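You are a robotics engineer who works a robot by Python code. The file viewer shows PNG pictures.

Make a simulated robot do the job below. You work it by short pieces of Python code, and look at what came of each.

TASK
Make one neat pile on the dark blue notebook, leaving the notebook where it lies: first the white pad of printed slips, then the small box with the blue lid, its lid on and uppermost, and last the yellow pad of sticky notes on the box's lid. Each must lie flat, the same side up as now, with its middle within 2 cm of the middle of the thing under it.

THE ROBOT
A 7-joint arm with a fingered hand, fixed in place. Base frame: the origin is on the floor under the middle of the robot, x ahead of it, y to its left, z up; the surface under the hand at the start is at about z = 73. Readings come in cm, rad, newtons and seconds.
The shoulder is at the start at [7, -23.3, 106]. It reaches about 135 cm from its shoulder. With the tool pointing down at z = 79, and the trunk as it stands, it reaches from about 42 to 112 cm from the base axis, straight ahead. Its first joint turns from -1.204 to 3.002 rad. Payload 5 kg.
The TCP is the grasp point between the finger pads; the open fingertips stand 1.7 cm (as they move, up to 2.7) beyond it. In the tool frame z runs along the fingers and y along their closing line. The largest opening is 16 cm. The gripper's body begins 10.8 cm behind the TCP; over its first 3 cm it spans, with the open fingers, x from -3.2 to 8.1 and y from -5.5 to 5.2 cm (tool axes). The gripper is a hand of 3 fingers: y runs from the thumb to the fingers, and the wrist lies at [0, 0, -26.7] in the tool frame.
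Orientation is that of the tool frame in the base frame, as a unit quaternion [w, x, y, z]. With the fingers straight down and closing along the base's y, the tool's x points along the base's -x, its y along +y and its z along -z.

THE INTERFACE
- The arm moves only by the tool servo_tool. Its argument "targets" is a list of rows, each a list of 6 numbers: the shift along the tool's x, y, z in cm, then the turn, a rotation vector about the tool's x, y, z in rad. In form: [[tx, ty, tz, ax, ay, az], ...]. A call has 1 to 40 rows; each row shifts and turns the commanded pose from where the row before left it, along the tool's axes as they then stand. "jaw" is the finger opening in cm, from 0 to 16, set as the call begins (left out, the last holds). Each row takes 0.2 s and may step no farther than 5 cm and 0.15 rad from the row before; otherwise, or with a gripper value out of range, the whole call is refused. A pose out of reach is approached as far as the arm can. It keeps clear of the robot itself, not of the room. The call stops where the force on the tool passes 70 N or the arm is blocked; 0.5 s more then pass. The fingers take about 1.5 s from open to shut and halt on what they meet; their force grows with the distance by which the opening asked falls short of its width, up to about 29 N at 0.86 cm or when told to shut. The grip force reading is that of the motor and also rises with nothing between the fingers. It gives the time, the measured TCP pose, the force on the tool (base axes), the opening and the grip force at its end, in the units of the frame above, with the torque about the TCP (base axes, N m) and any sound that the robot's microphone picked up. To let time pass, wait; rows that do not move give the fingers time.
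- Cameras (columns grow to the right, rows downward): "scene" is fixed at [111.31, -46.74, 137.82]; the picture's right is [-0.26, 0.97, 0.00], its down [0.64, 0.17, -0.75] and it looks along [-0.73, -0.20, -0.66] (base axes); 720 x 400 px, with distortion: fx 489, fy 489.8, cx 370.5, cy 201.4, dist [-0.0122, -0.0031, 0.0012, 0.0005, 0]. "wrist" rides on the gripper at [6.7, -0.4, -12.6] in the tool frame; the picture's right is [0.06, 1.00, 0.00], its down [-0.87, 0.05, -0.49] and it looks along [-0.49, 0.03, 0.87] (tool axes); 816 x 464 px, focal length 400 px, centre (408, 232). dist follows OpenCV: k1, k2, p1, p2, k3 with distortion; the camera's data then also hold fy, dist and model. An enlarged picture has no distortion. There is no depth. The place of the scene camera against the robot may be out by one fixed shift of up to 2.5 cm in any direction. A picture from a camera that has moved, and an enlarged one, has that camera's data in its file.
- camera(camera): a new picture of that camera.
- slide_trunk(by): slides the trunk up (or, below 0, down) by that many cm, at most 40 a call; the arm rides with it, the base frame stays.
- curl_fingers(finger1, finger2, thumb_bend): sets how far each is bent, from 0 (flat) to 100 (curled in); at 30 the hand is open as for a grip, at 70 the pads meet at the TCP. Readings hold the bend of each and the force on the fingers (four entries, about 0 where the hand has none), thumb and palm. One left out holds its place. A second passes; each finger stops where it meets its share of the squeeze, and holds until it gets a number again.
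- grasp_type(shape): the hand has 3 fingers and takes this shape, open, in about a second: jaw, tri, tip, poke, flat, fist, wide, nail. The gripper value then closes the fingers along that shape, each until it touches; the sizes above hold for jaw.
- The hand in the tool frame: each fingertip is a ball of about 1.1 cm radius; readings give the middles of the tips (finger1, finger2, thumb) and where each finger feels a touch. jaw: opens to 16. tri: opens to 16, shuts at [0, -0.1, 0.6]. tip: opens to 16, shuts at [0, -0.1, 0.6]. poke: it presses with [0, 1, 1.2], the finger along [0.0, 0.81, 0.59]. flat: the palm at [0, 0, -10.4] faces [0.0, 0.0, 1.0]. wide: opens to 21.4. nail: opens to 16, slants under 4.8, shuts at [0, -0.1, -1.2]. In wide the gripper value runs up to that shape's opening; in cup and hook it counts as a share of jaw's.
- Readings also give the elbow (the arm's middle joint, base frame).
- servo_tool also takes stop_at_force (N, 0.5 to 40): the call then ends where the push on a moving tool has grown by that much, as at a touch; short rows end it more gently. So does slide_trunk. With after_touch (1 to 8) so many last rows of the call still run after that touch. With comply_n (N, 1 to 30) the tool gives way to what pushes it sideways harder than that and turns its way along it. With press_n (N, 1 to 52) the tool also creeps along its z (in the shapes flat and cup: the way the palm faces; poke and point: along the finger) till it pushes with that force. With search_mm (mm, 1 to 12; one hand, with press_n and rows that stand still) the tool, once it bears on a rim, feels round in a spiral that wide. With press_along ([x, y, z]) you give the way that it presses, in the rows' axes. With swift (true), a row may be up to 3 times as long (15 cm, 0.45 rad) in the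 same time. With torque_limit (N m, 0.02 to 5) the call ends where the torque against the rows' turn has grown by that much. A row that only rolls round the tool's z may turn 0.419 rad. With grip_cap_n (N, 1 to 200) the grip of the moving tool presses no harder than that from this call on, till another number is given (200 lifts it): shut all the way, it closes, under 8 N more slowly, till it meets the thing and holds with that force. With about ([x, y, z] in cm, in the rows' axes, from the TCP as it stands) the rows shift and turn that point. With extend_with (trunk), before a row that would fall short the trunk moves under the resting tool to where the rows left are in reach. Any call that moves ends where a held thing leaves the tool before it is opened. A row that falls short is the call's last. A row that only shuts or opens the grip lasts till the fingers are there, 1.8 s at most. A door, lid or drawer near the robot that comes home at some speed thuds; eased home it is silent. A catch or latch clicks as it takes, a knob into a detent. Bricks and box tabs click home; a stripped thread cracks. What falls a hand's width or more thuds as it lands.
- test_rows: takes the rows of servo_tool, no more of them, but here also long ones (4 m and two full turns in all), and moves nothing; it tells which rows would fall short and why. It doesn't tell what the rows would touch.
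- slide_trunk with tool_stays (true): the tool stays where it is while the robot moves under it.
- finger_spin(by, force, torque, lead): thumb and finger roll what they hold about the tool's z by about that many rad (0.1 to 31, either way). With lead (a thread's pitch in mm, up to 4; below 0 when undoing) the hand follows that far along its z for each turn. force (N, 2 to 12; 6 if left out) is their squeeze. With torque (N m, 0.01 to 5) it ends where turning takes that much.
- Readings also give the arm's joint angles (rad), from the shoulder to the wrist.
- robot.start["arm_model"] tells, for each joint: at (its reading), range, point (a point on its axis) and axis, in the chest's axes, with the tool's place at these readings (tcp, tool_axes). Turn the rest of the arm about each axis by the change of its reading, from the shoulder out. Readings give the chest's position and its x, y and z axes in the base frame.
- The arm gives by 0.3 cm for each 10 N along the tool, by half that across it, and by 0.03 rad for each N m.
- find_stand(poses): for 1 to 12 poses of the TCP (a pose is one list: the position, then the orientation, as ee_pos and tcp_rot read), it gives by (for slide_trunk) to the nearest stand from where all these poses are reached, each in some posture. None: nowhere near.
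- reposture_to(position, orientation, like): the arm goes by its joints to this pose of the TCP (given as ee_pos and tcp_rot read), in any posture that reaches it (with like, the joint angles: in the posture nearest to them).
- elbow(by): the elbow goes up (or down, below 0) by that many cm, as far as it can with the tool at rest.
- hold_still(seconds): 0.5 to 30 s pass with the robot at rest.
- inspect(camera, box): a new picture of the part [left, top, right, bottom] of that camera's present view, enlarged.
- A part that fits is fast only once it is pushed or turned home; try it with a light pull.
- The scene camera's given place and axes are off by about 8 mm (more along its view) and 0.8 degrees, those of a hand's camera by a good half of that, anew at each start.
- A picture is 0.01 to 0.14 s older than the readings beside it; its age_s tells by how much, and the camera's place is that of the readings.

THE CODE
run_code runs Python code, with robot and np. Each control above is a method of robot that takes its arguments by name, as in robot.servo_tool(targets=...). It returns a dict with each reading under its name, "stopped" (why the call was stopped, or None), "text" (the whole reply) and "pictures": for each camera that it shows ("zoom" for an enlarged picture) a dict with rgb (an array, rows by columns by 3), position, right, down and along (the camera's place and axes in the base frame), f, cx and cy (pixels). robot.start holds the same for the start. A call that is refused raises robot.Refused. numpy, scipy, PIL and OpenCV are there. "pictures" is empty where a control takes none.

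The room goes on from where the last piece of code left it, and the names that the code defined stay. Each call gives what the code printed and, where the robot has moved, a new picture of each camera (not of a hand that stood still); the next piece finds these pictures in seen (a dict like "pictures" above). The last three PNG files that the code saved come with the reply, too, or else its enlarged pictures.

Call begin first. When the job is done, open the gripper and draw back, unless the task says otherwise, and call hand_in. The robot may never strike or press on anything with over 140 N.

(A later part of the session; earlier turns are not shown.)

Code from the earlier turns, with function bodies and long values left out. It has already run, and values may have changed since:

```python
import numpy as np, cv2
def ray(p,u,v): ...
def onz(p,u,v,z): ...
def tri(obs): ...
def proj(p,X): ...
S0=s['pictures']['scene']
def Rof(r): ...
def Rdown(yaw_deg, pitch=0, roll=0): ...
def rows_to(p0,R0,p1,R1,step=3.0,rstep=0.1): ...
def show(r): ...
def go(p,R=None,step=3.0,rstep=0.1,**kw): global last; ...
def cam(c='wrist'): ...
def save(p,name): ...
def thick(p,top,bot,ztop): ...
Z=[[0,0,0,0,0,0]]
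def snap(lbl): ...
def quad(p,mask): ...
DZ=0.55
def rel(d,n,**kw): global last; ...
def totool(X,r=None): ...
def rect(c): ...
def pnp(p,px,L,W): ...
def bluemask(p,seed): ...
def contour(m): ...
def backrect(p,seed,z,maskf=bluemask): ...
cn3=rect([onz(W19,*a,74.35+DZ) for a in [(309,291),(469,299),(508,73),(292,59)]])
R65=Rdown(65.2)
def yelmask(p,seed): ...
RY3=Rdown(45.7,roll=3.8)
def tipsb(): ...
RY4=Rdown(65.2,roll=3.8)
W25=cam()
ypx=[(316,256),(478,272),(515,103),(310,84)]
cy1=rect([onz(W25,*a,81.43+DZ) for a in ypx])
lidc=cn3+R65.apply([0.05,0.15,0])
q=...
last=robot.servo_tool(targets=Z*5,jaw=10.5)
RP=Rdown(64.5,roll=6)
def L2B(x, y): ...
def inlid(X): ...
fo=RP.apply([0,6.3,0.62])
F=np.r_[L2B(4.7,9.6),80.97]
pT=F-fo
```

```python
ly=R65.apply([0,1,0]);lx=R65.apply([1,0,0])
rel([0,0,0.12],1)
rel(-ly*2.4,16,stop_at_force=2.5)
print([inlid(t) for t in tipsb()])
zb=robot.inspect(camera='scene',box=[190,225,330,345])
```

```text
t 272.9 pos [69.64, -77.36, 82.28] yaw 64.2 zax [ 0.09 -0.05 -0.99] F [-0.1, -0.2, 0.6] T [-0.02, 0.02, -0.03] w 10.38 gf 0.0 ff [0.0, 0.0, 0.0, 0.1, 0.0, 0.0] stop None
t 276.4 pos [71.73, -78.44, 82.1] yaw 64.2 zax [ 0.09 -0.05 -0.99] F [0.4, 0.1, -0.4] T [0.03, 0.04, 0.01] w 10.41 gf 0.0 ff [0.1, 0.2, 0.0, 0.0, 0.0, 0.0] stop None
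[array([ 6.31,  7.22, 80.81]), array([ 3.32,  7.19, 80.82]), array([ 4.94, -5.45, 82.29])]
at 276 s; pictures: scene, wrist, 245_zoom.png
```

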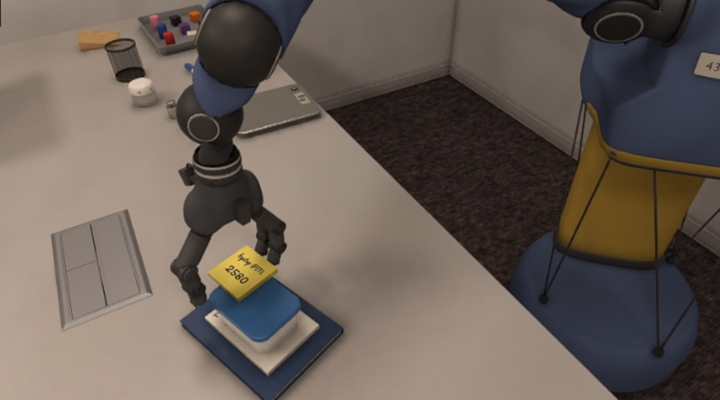

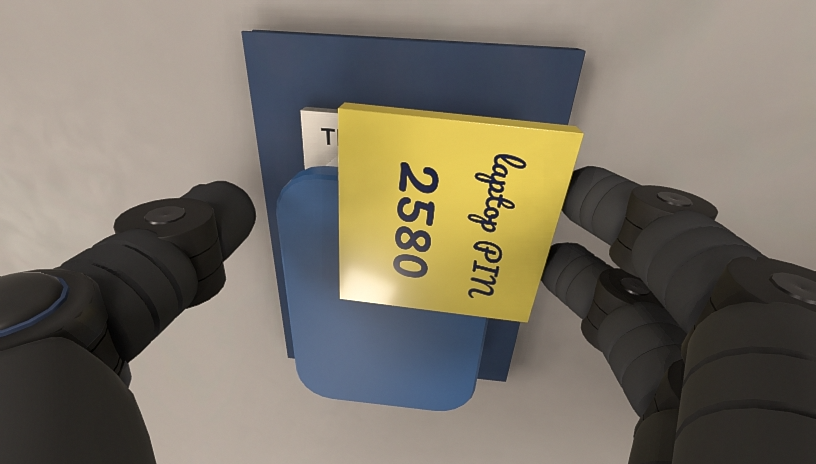

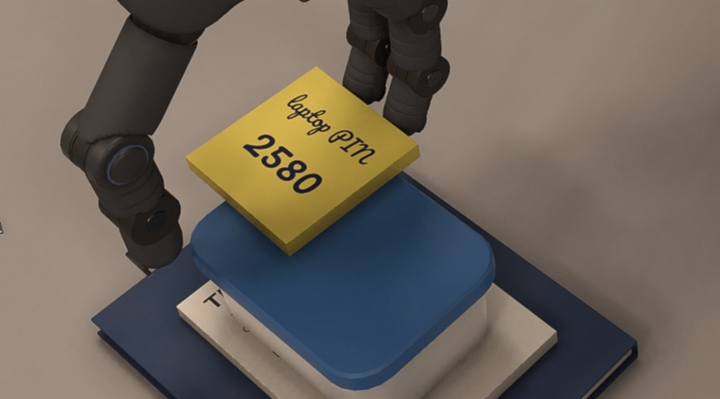

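```python
rel(-ly*1.0+[0,0,0.15],7,stop_at_force=2.5)
print([inlid(t) for t in tipsb()])
rel(ly*0.3,2)
rel([0,0,0.65],3)
print([inlid(t) for t in tipsb()])
fy=np.mean([inlid(t)[1] for t in tipsb()[:2]])
rel(-ly*(fy-4.95),12,stop_at_force=2.5)
print([inlid(t) for t in tipsb()])
W26=cam();ry=backrect(W26,None,81.4+DZ,yelmask);print(ry,inlid([*ry[0],0]))
zb=robot.inspect(camera='scene',box=[190,225,330,345])
```

```text
t 278.2 pos [72.85, -78.94, 82.29] yaw 64.2 zax [ 0.09 -0.05 -0.99] F [-1.4, 0.3, 0.2] T [0.02, 0.0, 0.02] w 10.41 gf 0.1 ff [0.0, 0.0, 0.0, 0.0, 0.0, 0.0] stop None
[array([ 6.3 ,  5.99, 81.  ]), array([ 3.31,  5.96, 81.01]), array([ 4.93, -6.67, 82.48])]
t 278.9 pos [72.4, -78.8, 82.31] yaw 64.2 zax [ 0.09 -0.05 -0.99] F [0.1, -0.1, -0.6] T [0.0, 0.01, -0.01] w 10.41 gf 0.1 ff [0.1, 0.0, 0.1, 0.0, 0.0, 0.1] stop None
t 279.8 pos [72.41, -78.67, 82.99] yaw 64.2 zax [ 0.09 -0.05 -0.99] F [0.1, -0.4, -0.7] T [-0.03, 0.05, 0.03] w 10.41 gf 0.0 ff [0.0, 0.0, 0.0, 0.0, 0.1, 0.0] stop None
[array([ 6.24,  6.5 , 81.7 ]), array([ 3.25,  6.47, 81.71]), array([ 4.87, -6.16, 83.18])]
t 282.7 pos [73.84, -79.41, 83.12] yaw 64.2 zax [ 0.09 -0.05 -0.99] F [-0.6, 0.2, 0.0] T [0.0, 0.03, -0.02] w 10.41 gf 0.0 ff [0.0, 0.2, 0.0, 0.1, 0.0, 0.0] stop None
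[array([ 6.31,  4.89, 81.83]), array([ 3.32,  4.86, 81.84]), array([ 4.94, -7.77, 83.31])]
((72.62566375732422, -78.83331298828125), (7.9044599533081055, 7.753610134124756), 63.42620849609375) [4.89 0.   0.  ]
at 283 s; pictures: scene, wrist, 252_zoom.png
```

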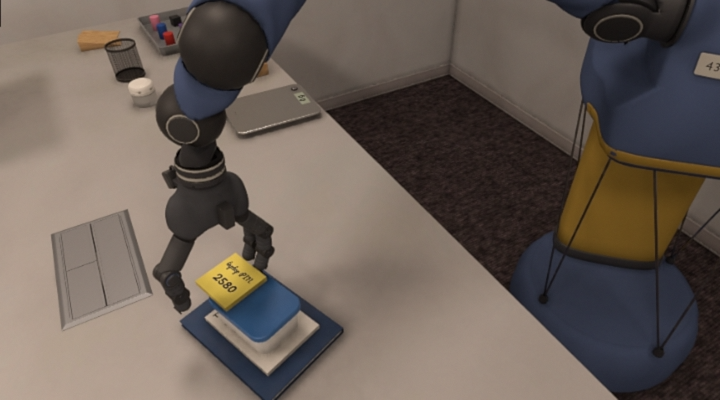

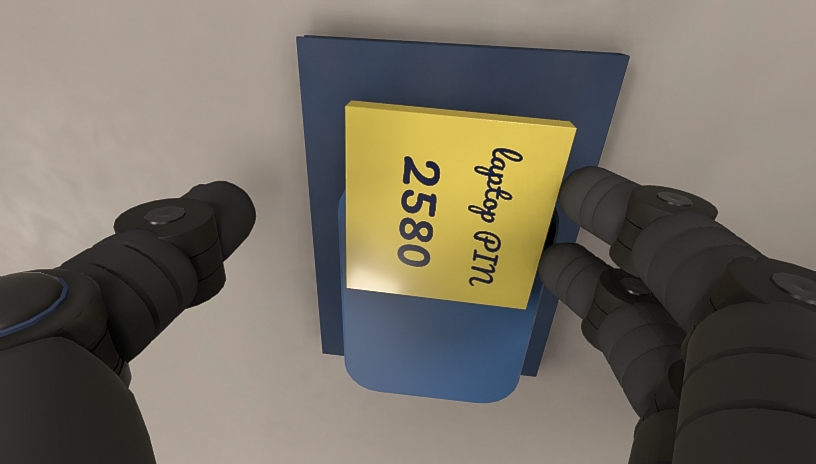

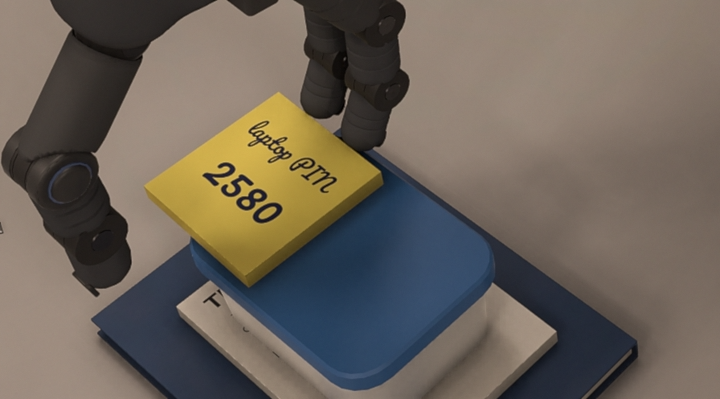

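```python
rel(ly*1.3,4)
RL=Rdown(65.0,roll=-0.8)
go([*L2B(3.7,0.15),82.6],RL,step=0.3,rstep=0.02)
go([*L2B(3.7,0.15),82.2],RL,step=0.1,stop_at_force=2.5)
print([inlid(t) for t in tipsb()])
last=robot.servo_tool(targets=Z*4,jaw=8.8);show(last)
print([inlid(t) for t in tipsb()])
zb=robot.inspect(camera='scene',box=[190,225,330,345])
```

```text
t 283.8 pos [72.67, -78.94, 83.1] yaw 64.2 zax [ 0.1  -0.05 -0.99] F [-0.6, 0.0, 0.3] T [-0.05, 0.02, 0.02] w 10.41 gf 0.0 ff [0.0, 0.1, 0.1, 0.0, 0.1, 0.0] stop None
t 285.5 pos [73.04, -77.58, 82.42] yaw 65.1 zax [-0.01  0.   -1.  ] F [-0.5, -0.5, 0.7] T [0.01, 0.01, 0.0] w 10.41 gf 0.0 ff [0.0, 0.1, 0.1, 0.0, 0.1, 0.0] stop None
t 286.6 pos [72.92, -77.73, 82.44] yaw 65.1 zax [-0.01  0.01 -1.  ] F [0.1, -0.8, -0.9] T [-0.02, 0.0, -0.02] w 10.41 gf 0.0 ff [0.0, 0.1, 0.0, 0.1, 0.0, 0.0] stop None
[array([ 5.26,  6.53, 81.89]), array([ 2.26,  6.53, 81.92]), array([ 3.7 , -6.22, 81.87])]
t 288.4 pos [72.91, -77.74, 82.43] yaw 65.0 zax [-0.01  0.01 -1.  ] F [-0.3, -0.4, 0.0] T [-0.01, 0.0, 0.0] w 8.78 gf 0.0 ff [0.0, 0.0, 0.1, 0.1, 0.0, 0.1] stop None
[array([ 5.25,  5.61, 81.92]), array([ 2.16,  5.69, 81.89]), array([ 3.79, -5.42, 81.8 ])]
at 288 s; pictures: scene, wrist, 258_zoom.png
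```

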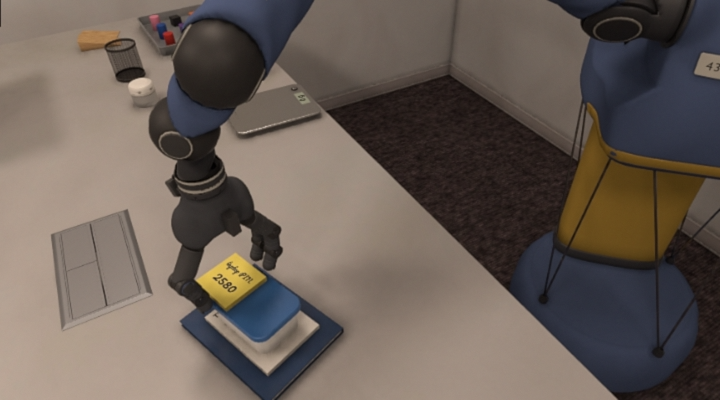

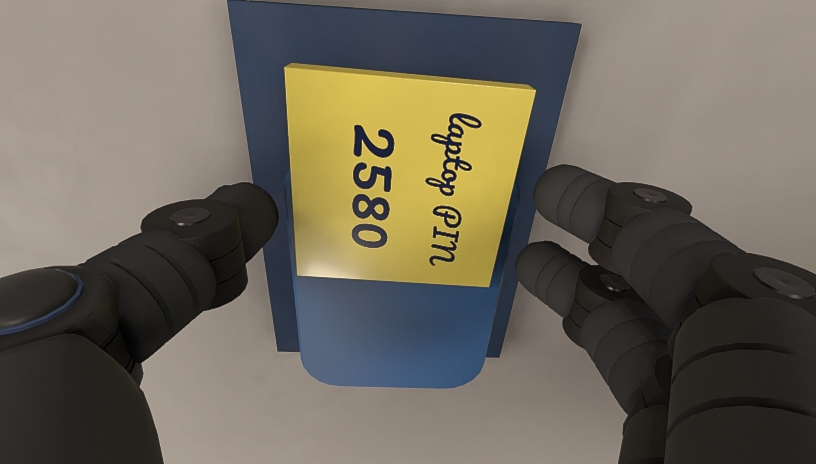

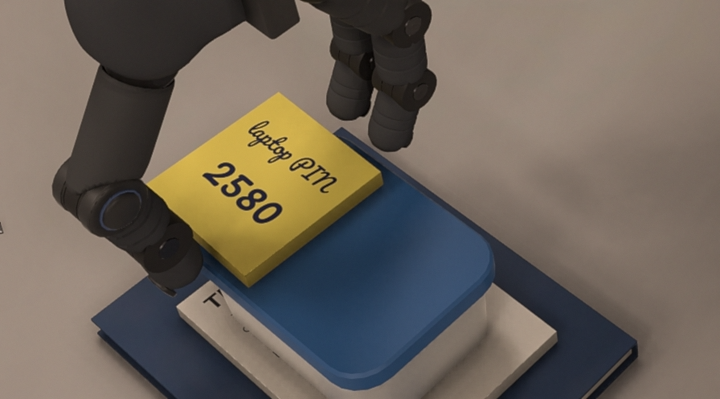

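```python
rel([0,0,-0.22],3,stop_at_force=2.5)
last=robot.servo_tool(targets=Z*10,jaw=6.6,grip_cap_n=3);show(last)
print([inlid(t) for t in tipsb()],last.get('mean force'))
W27=cam();ry=backrect(W27,None,81.4+DZ,yelmask);print(ry,inlid([*ry[0],0]))
zb=robot.inspect(camera='scene',box=[190,225,330,345])
```

```text
t 289.3 pos [72.94, -77.7, 82.13] yaw 65.0 zax [-0.01  0.01 -1.  ] F [-0.3, -0.1, -1.1] T [-0.03, 0.01, -0.03] w 8.78 gf 0.1 ff [0.0, 0.1, 0.0, 0.0, 0.0, 0.0] stop None
t 292.1 pos [72.95, -77.71, 82.15] yaw 65.0 zax [-0.01  0.01 -1.  ] F [0.8, 0.2, 0.3] T [0.0, 0.01, -0.03] w 7.29 gf 3.1 ff [1.5, 1.1, 0.1, 0.1, 3.0, 0.1] stop None
    touch: [[1.58, 3.83, 0.67], [-1.46, 3.79, 0.8], [0.0, -3.96, 0.8]]
[array([ 5.19,  4.89, 81.69]), array([ 2.16,  4.86, 81.6 ]), array([ 3.72, -4.71, 81.59])] [0.27, -0.03, 0.23]
((72.61966705322266, -78.75621032714844), (7.823005676269531, 7.748696327209473), 63.61030197143555) [4.82 0.04 0.  ]
at 292 s; pictures: scene, wrist, 263_zoom.png
```

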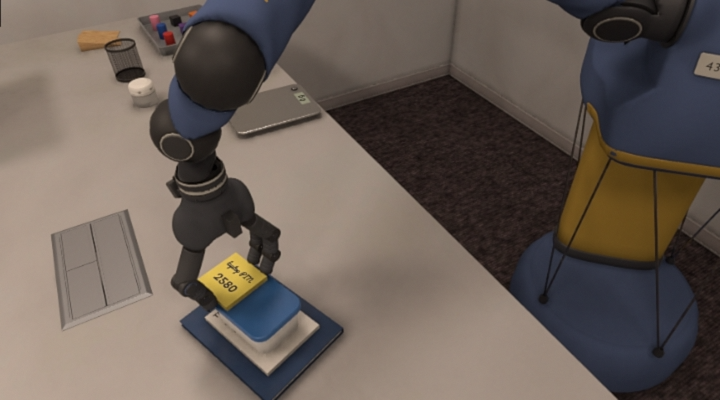

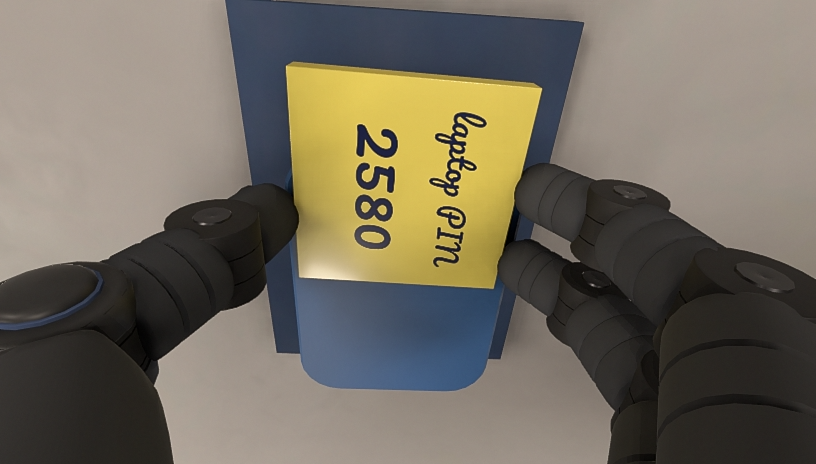

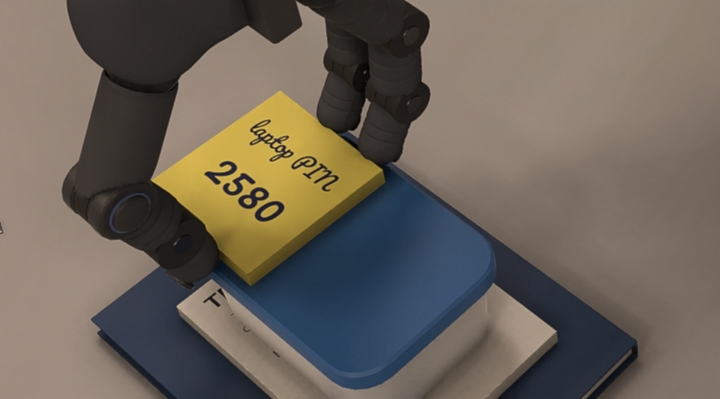

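```python
zprev=zb['pictures']['zoom']
rel(-lx*2.3+[0,0,0.04],14,stop_at_force=2.5)
print([inlid(t) for t in tipsb()])
W27=cam();ry=backrect(W27,None,81.4+DZ,yelmask);print(ry,inlid([*ry[0],0]))
zb=robot.inspect(camera='scene',box=[190,225,330,345])
```

```text
t 295.4 pos [73.77, -75.8, 82.14] yaw 65.1 zax [-0.01  0.01 -1.  ] F [-0.5, 0.2, -0.4] T [-0.02, 0.05, 0.04] w 7.28 gf 3.4 ff [2.0, 1.2, 0.0, 0.1, 2.7, 0.1] stop None
    touch: [[1.48, 3.8, 0.88], [-1.48, 3.83, 0.92], [-0.05, -3.8, 0.71]]
[array([ 3.12,  4.99, 81.56]), array([ 0.23,  4.92, 81.46]), array([ 1.6 , -4.57, 81.59])]
((73.56877899169922, -76.86556243896484), (7.885982513427734, 7.79984712600708), 63.79951858520508) [ 2.71 -0.03  0.  ]
at 295 s; pictures: scene, wrist, 267_zoom.png
```

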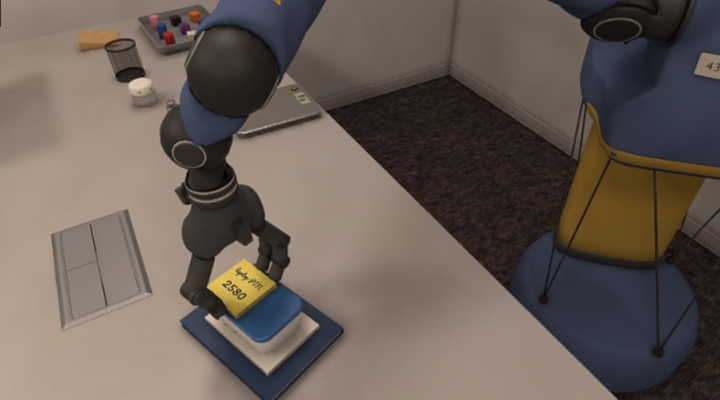

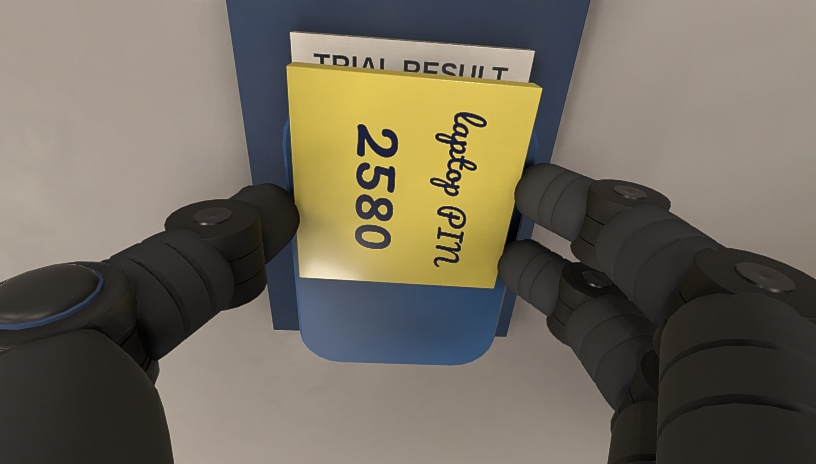

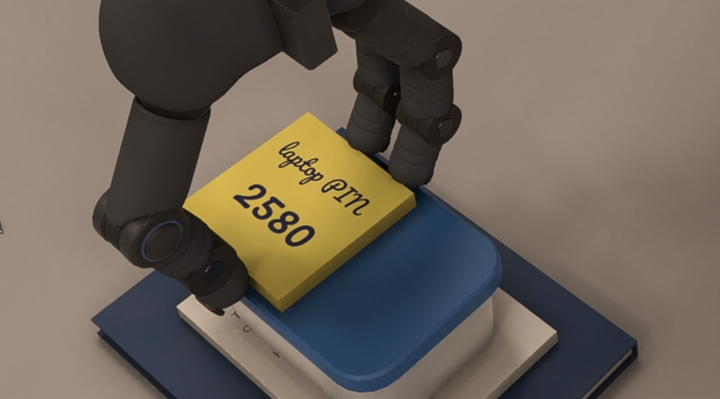

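```python
def lid_edges(p,pts):
    return np.array([inlid(onz(p,*a,80.53+DZ)) for a in pts])
print(lid_edges(W27,[(340,361),(455,365),(283,140),(300,325),(497,325)]))
last=robot.servo_tool(targets=Z*2,grip_cap_n=5)
rel([0,0,0.35],4)
if not last['stopped']:
    rel(-lx*2.7,12,stop_at_force=2.5)
print([inlid(t) for t in tipsb()])
W28=cam();ry=backrect(W28,None,81.7+DZ,yelmask);print(ry,inlid([*ry[0],0]))
zb=robot.inspect(camera='scene',box=[190,225,330,345])
```

```text
[[-6.76 -2.66 81.08]
 [-6.8   2.94 81.08]
 [ 4.05 -4.37 81.08]
 [-4.52 -4.42 81.08]
 [-4.11  4.56 81.08]]
t 297.1 pos [73.98, -75.78, 82.45] yaw 65.1 zax [-0.01  0.01 -1.  ] F [0.6, 0.4, -1.4] T [0.02, 0.02, 0.0] w 7.21 gf 5.5 ff [2.2, 2.2, 0.0, 0.1, 4.4, 0.0] stop None
    touch: [[1.56, 3.84, 0.68], [-1.44, 3.65, 0.77], [-0.05, -3.76, 0.57]]
t 299.9 pos [75.01, -73.34, 82.53] yaw 65.1 zax [-0.01  0.01 -1.  ] F [-0.3, 0.1, -0.2] T [-0.01, 0.0, 0.03] w 7.21 gf 4.7 ff [2.2, 2.2, 0.0, 0.0, 4.4, 0.1] stop None
    touch: [[1.51, 3.78, 0.69], [-1.5, 3.66, 0.84], [-0.01, -3.73, 0.57]]
[array([ 0.45,  4.79, 82.01]), array([-2.64,  4.71, 82.03]), array([-1.15, -4.67, 81.98])]
((74.51029205322266, -74.3998794555664), (7.875294208526611, 7.7884368896484375), 63.881134033203125) [0.07 0.15 0.  ]
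at 300 s; pictures: scene, wrist, 273_zoom.png
```

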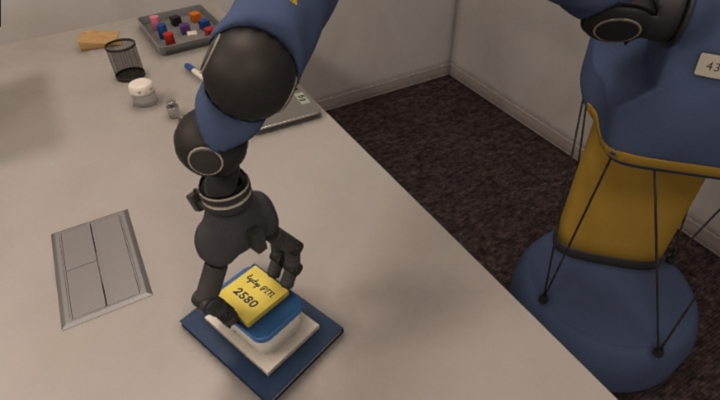

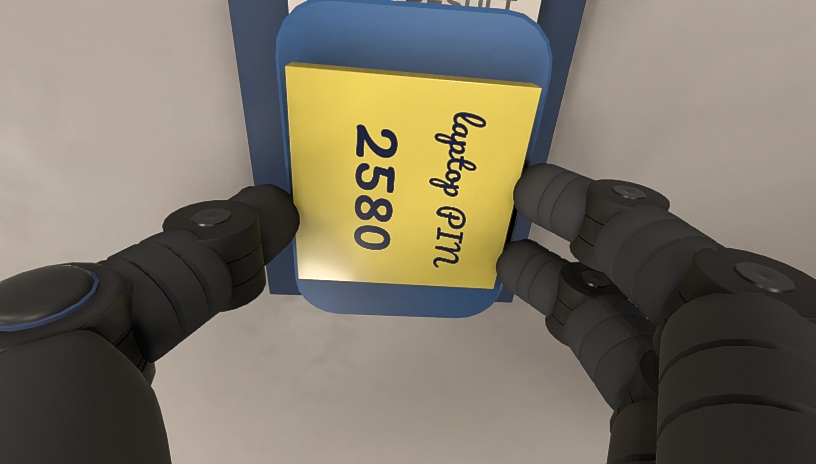

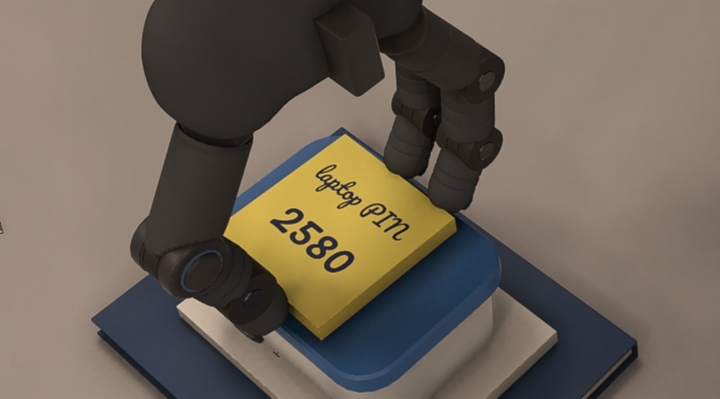

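```python
print(lid_edges(W28,[(345,315),(455,317),(320,0),(490,8),(276,50),(551,50)]))
p=np.array(last['ee_pos'])-lx*0.4
go(p,Rdown(66.0,roll=-0.8),step=0.15,rstep=0.01)
rel([0,0,-0.33],5,stop_at_force=2)
last=robot.servo_tool(targets=Z*5,jaw=10);show(last)
rel([0,0,3],6)
go([71,-81,94],Rdown(65))
W29=cam()
zb=robot.inspect(camera='scene',box=[170,245,360,400])
```

```text
[[-6.68 -2.19 81.08]
 [-6.56  2.85 81.08]
 [ 5.74 -2.73 81.08]
 [ 5.84  2.43 81.08]
 [ 4.27 -4.18 81.08]
 [ 4.79  4.59 81.08]]
t 300.9 pos [75.13, -72.98, 82.54] yaw 66.2 zax [-0.01  0.01 -1.  ] F [0.1, -0.6, -0.7] T [-0.01, -0.02, -0.01] w 7.21 gf 5.1 ff [2.1, 2.2, 0.1, 0.0, 4.4, 0.0] stop None
    touch: [[1.52, 3.79, 0.7], [-1.53, 3.79, 0.77], [0.04, -3.86, 0.57]]
t 302.2 pos [75.07, -72.93, 82.21] yaw 66.2 zax [-0.01  0.01 -1.  ] F [-0.9, -0.7, -0.1] T [0.02, 0.0, 0.01] w 7.21 gf 5.2 ff [2.2, 2.3, 0.0, 0.0, 4.3, 0.0] stop None
    touch: [[1.52, 3.81, 0.73], [-1.53, 3.8, 0.83], [-0.06, -3.84, 0.55]]
t 304.4 pos [75.07, -72.93, 82.23] yaw 66.2 zax [-0.01  0.01 -1.  ] F [-0.1, 0.3, -0.3] T [0.01, 0.03, 0.03] w 9.99 gf 0.0 ff [0.0, 0.0, 0.1, 0.1, 0.1, 0.1] stop None
t 306.1 pos [75.12, -72.89, 85.06] yaw 66.2 zax [-0.01  0.01 -1.  ] F [0.7, 0.2, -0.2] T [0.08, -0.03, 0.01] w 9.99 gf 0.2 ff [0.0, 0.0, 0.1, 0.0, 0.0, 0.0] stop None
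t 307.6 pos [71.0, -80.96, 94.11] yaw 65.1 zax [ 0.  0. -1.] F [-0.3, -0.8, -0.5] T [-0.02, 0.0, 0.05] w 9.99 gf 0.1 ff [0.0, 0.0, 0.1, 0.1, 0.0, 0.1] stop None
at 308 s; pictures: scene, wrist, 281_zoom.png
```

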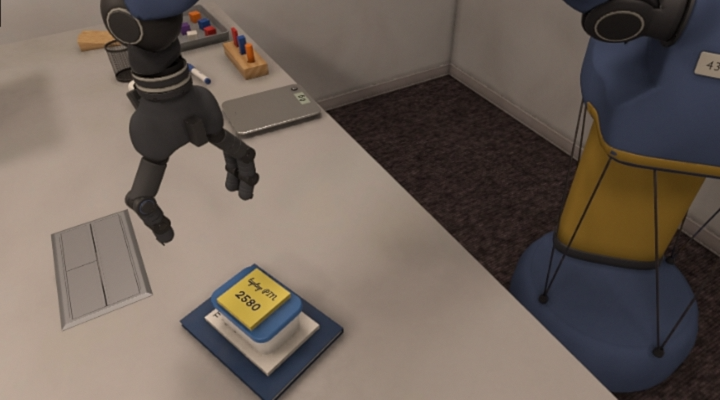

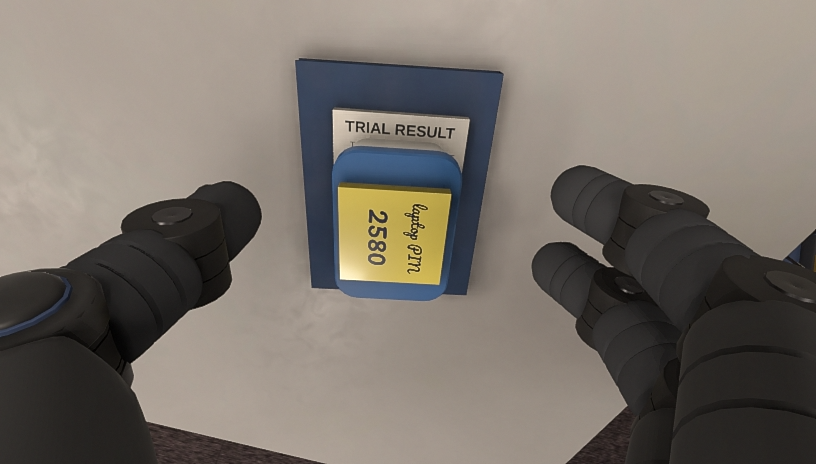

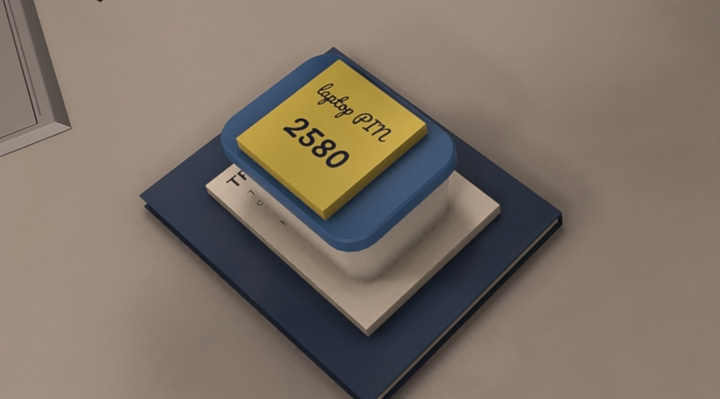

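```python
a=rect([onz(W29,*q,74.35+DZ) for q in [(311,287),(467,295),(504,73),(295,61)]])
w0,w1=[onz(W29,*q,75.15+DZ) for q in [(332,110),(470,119)]]
b=(w0+w1)/2-lx*7.4
E=np.array([R65.inv().apply(onz(W29,*q,80.53+DZ)) for q in [(332,175),(335,275),(461,185),(448,280),(358,148),(435,152),(360,297),(420,300)]])
c=R65.apply([(E[4:6,0].mean()+E[6:8,0].mean())/2,(E[0:2,1].mean()+E[2:4,1].mean())/2,0])
d=rect([onz(W29,*q,81.43+DZ) for q in [(340,279),(440,285),(451,194),(338,187)]])
print('offsets',[round(float(np.linalg.norm((u-v)[:2])),2) for u,v in ((b,a),(c,b),(d,c))])
last=robot.servo_tool(targets=Z*3,jaw=16,grip_cap_n=200)
go([60,-68,100],Rdown(30))
go([42,-56,98],Rdown(0))
last=robot.hold_still(seconds=2);show(last)
S1=cam('scene');save(np.vstack([S0['rgb'],S1['rgb']]),'cmp.png')
save(robot.inspect(camera='scene',box=[190,250,330,380])['pictures']['zoom'],'final.png')
```

```text
cen [ 74.89 -74.33  74.9 ] L 20.79 W 15.50 angL -114.8 angW 155.3
cen [ 74.89 -74.08  81.98] L 7.58 W 7.60 angL -114.9 angW 154.6
offsets [0.39, 0.15, 0.13]
t 310.8 pos [60.03, -68.1, 100.15] yaw 29.8 zax [ 0.   -0.01 -1.  ] F [1.1, 0.8, 0.2] T [0.01, 0.03, 0.0] w 15.93 gf 0.0 ff [0.0, 0.2, 0.0, 0.0, 0.1, 0.1] stop None
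t 312.9 pos [42.2, -55.86, 98.1] yaw 0.2 zax [ 0.    0.01 -1.  ] F [0.6, 0.7, -0.1] T [0.02, 0.01, 0.01] w 15.93 gf 0.2 ff [0.1, 0.1, 0.0, 0.0, 0.0, 0.0] stop None
t 314.9 pos [42.22, -55.91, 98.1] yaw 0.2 zax [ 0.    0.01 -1.  ] F [0.0, -0.6, 0.0] T [-0.01, 0.01, -0.01] w 15.93 gf 0.0 ff [0.0, 0.1, 0.1, 0.0, 0.0, 0.1] stop None
at 315 s; pictures: scene, wrist, cmp.png, final.png
```

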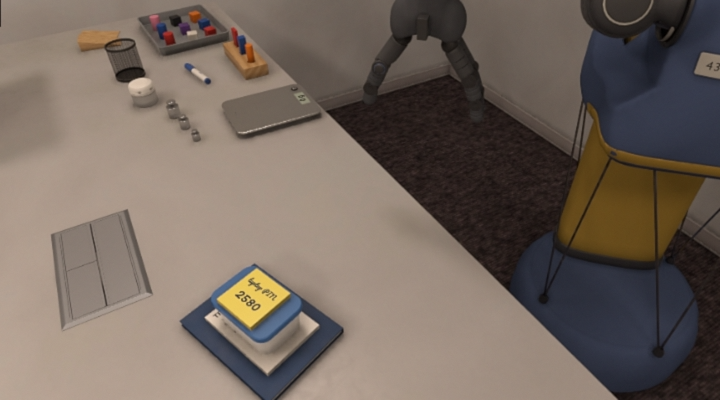

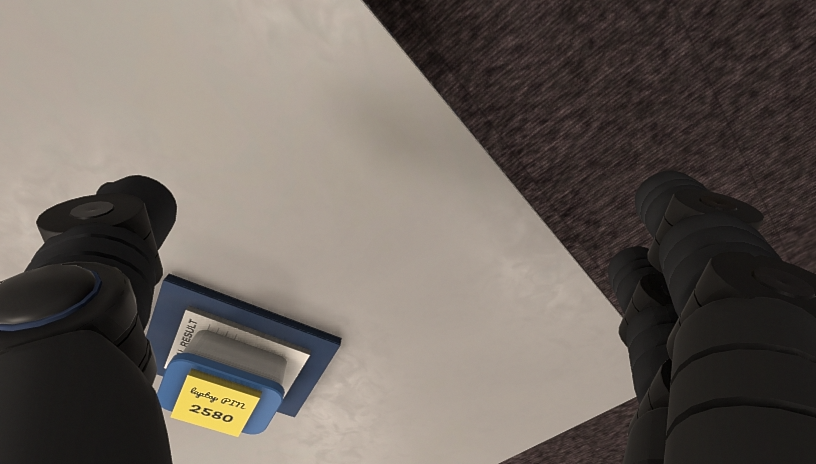

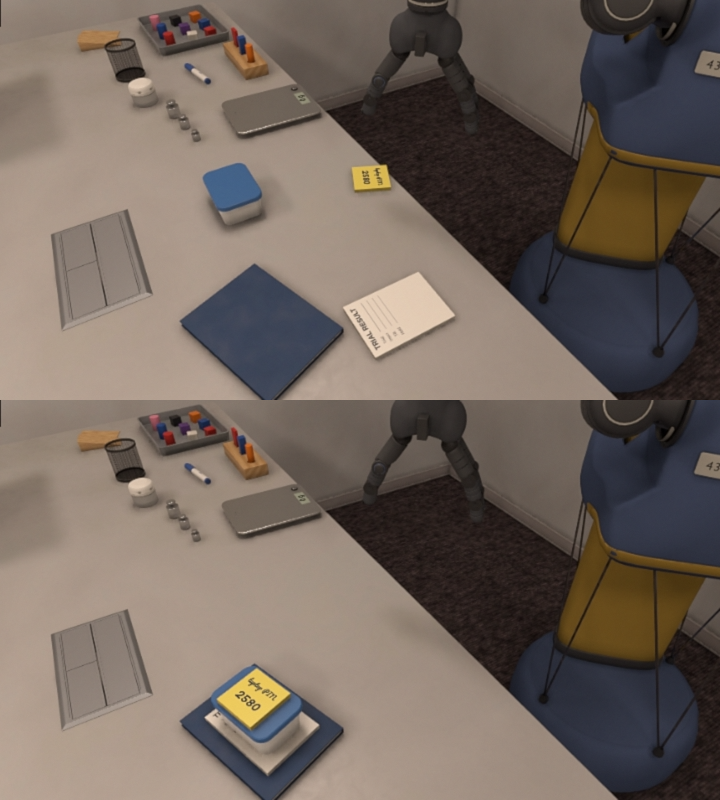

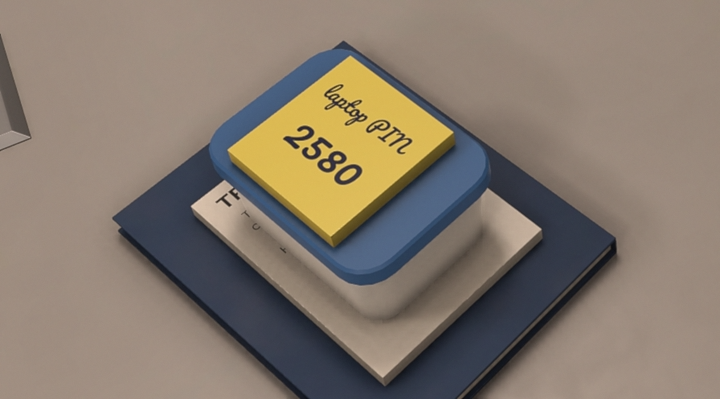

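Request:
hand_in()

```text
Handed in.
```

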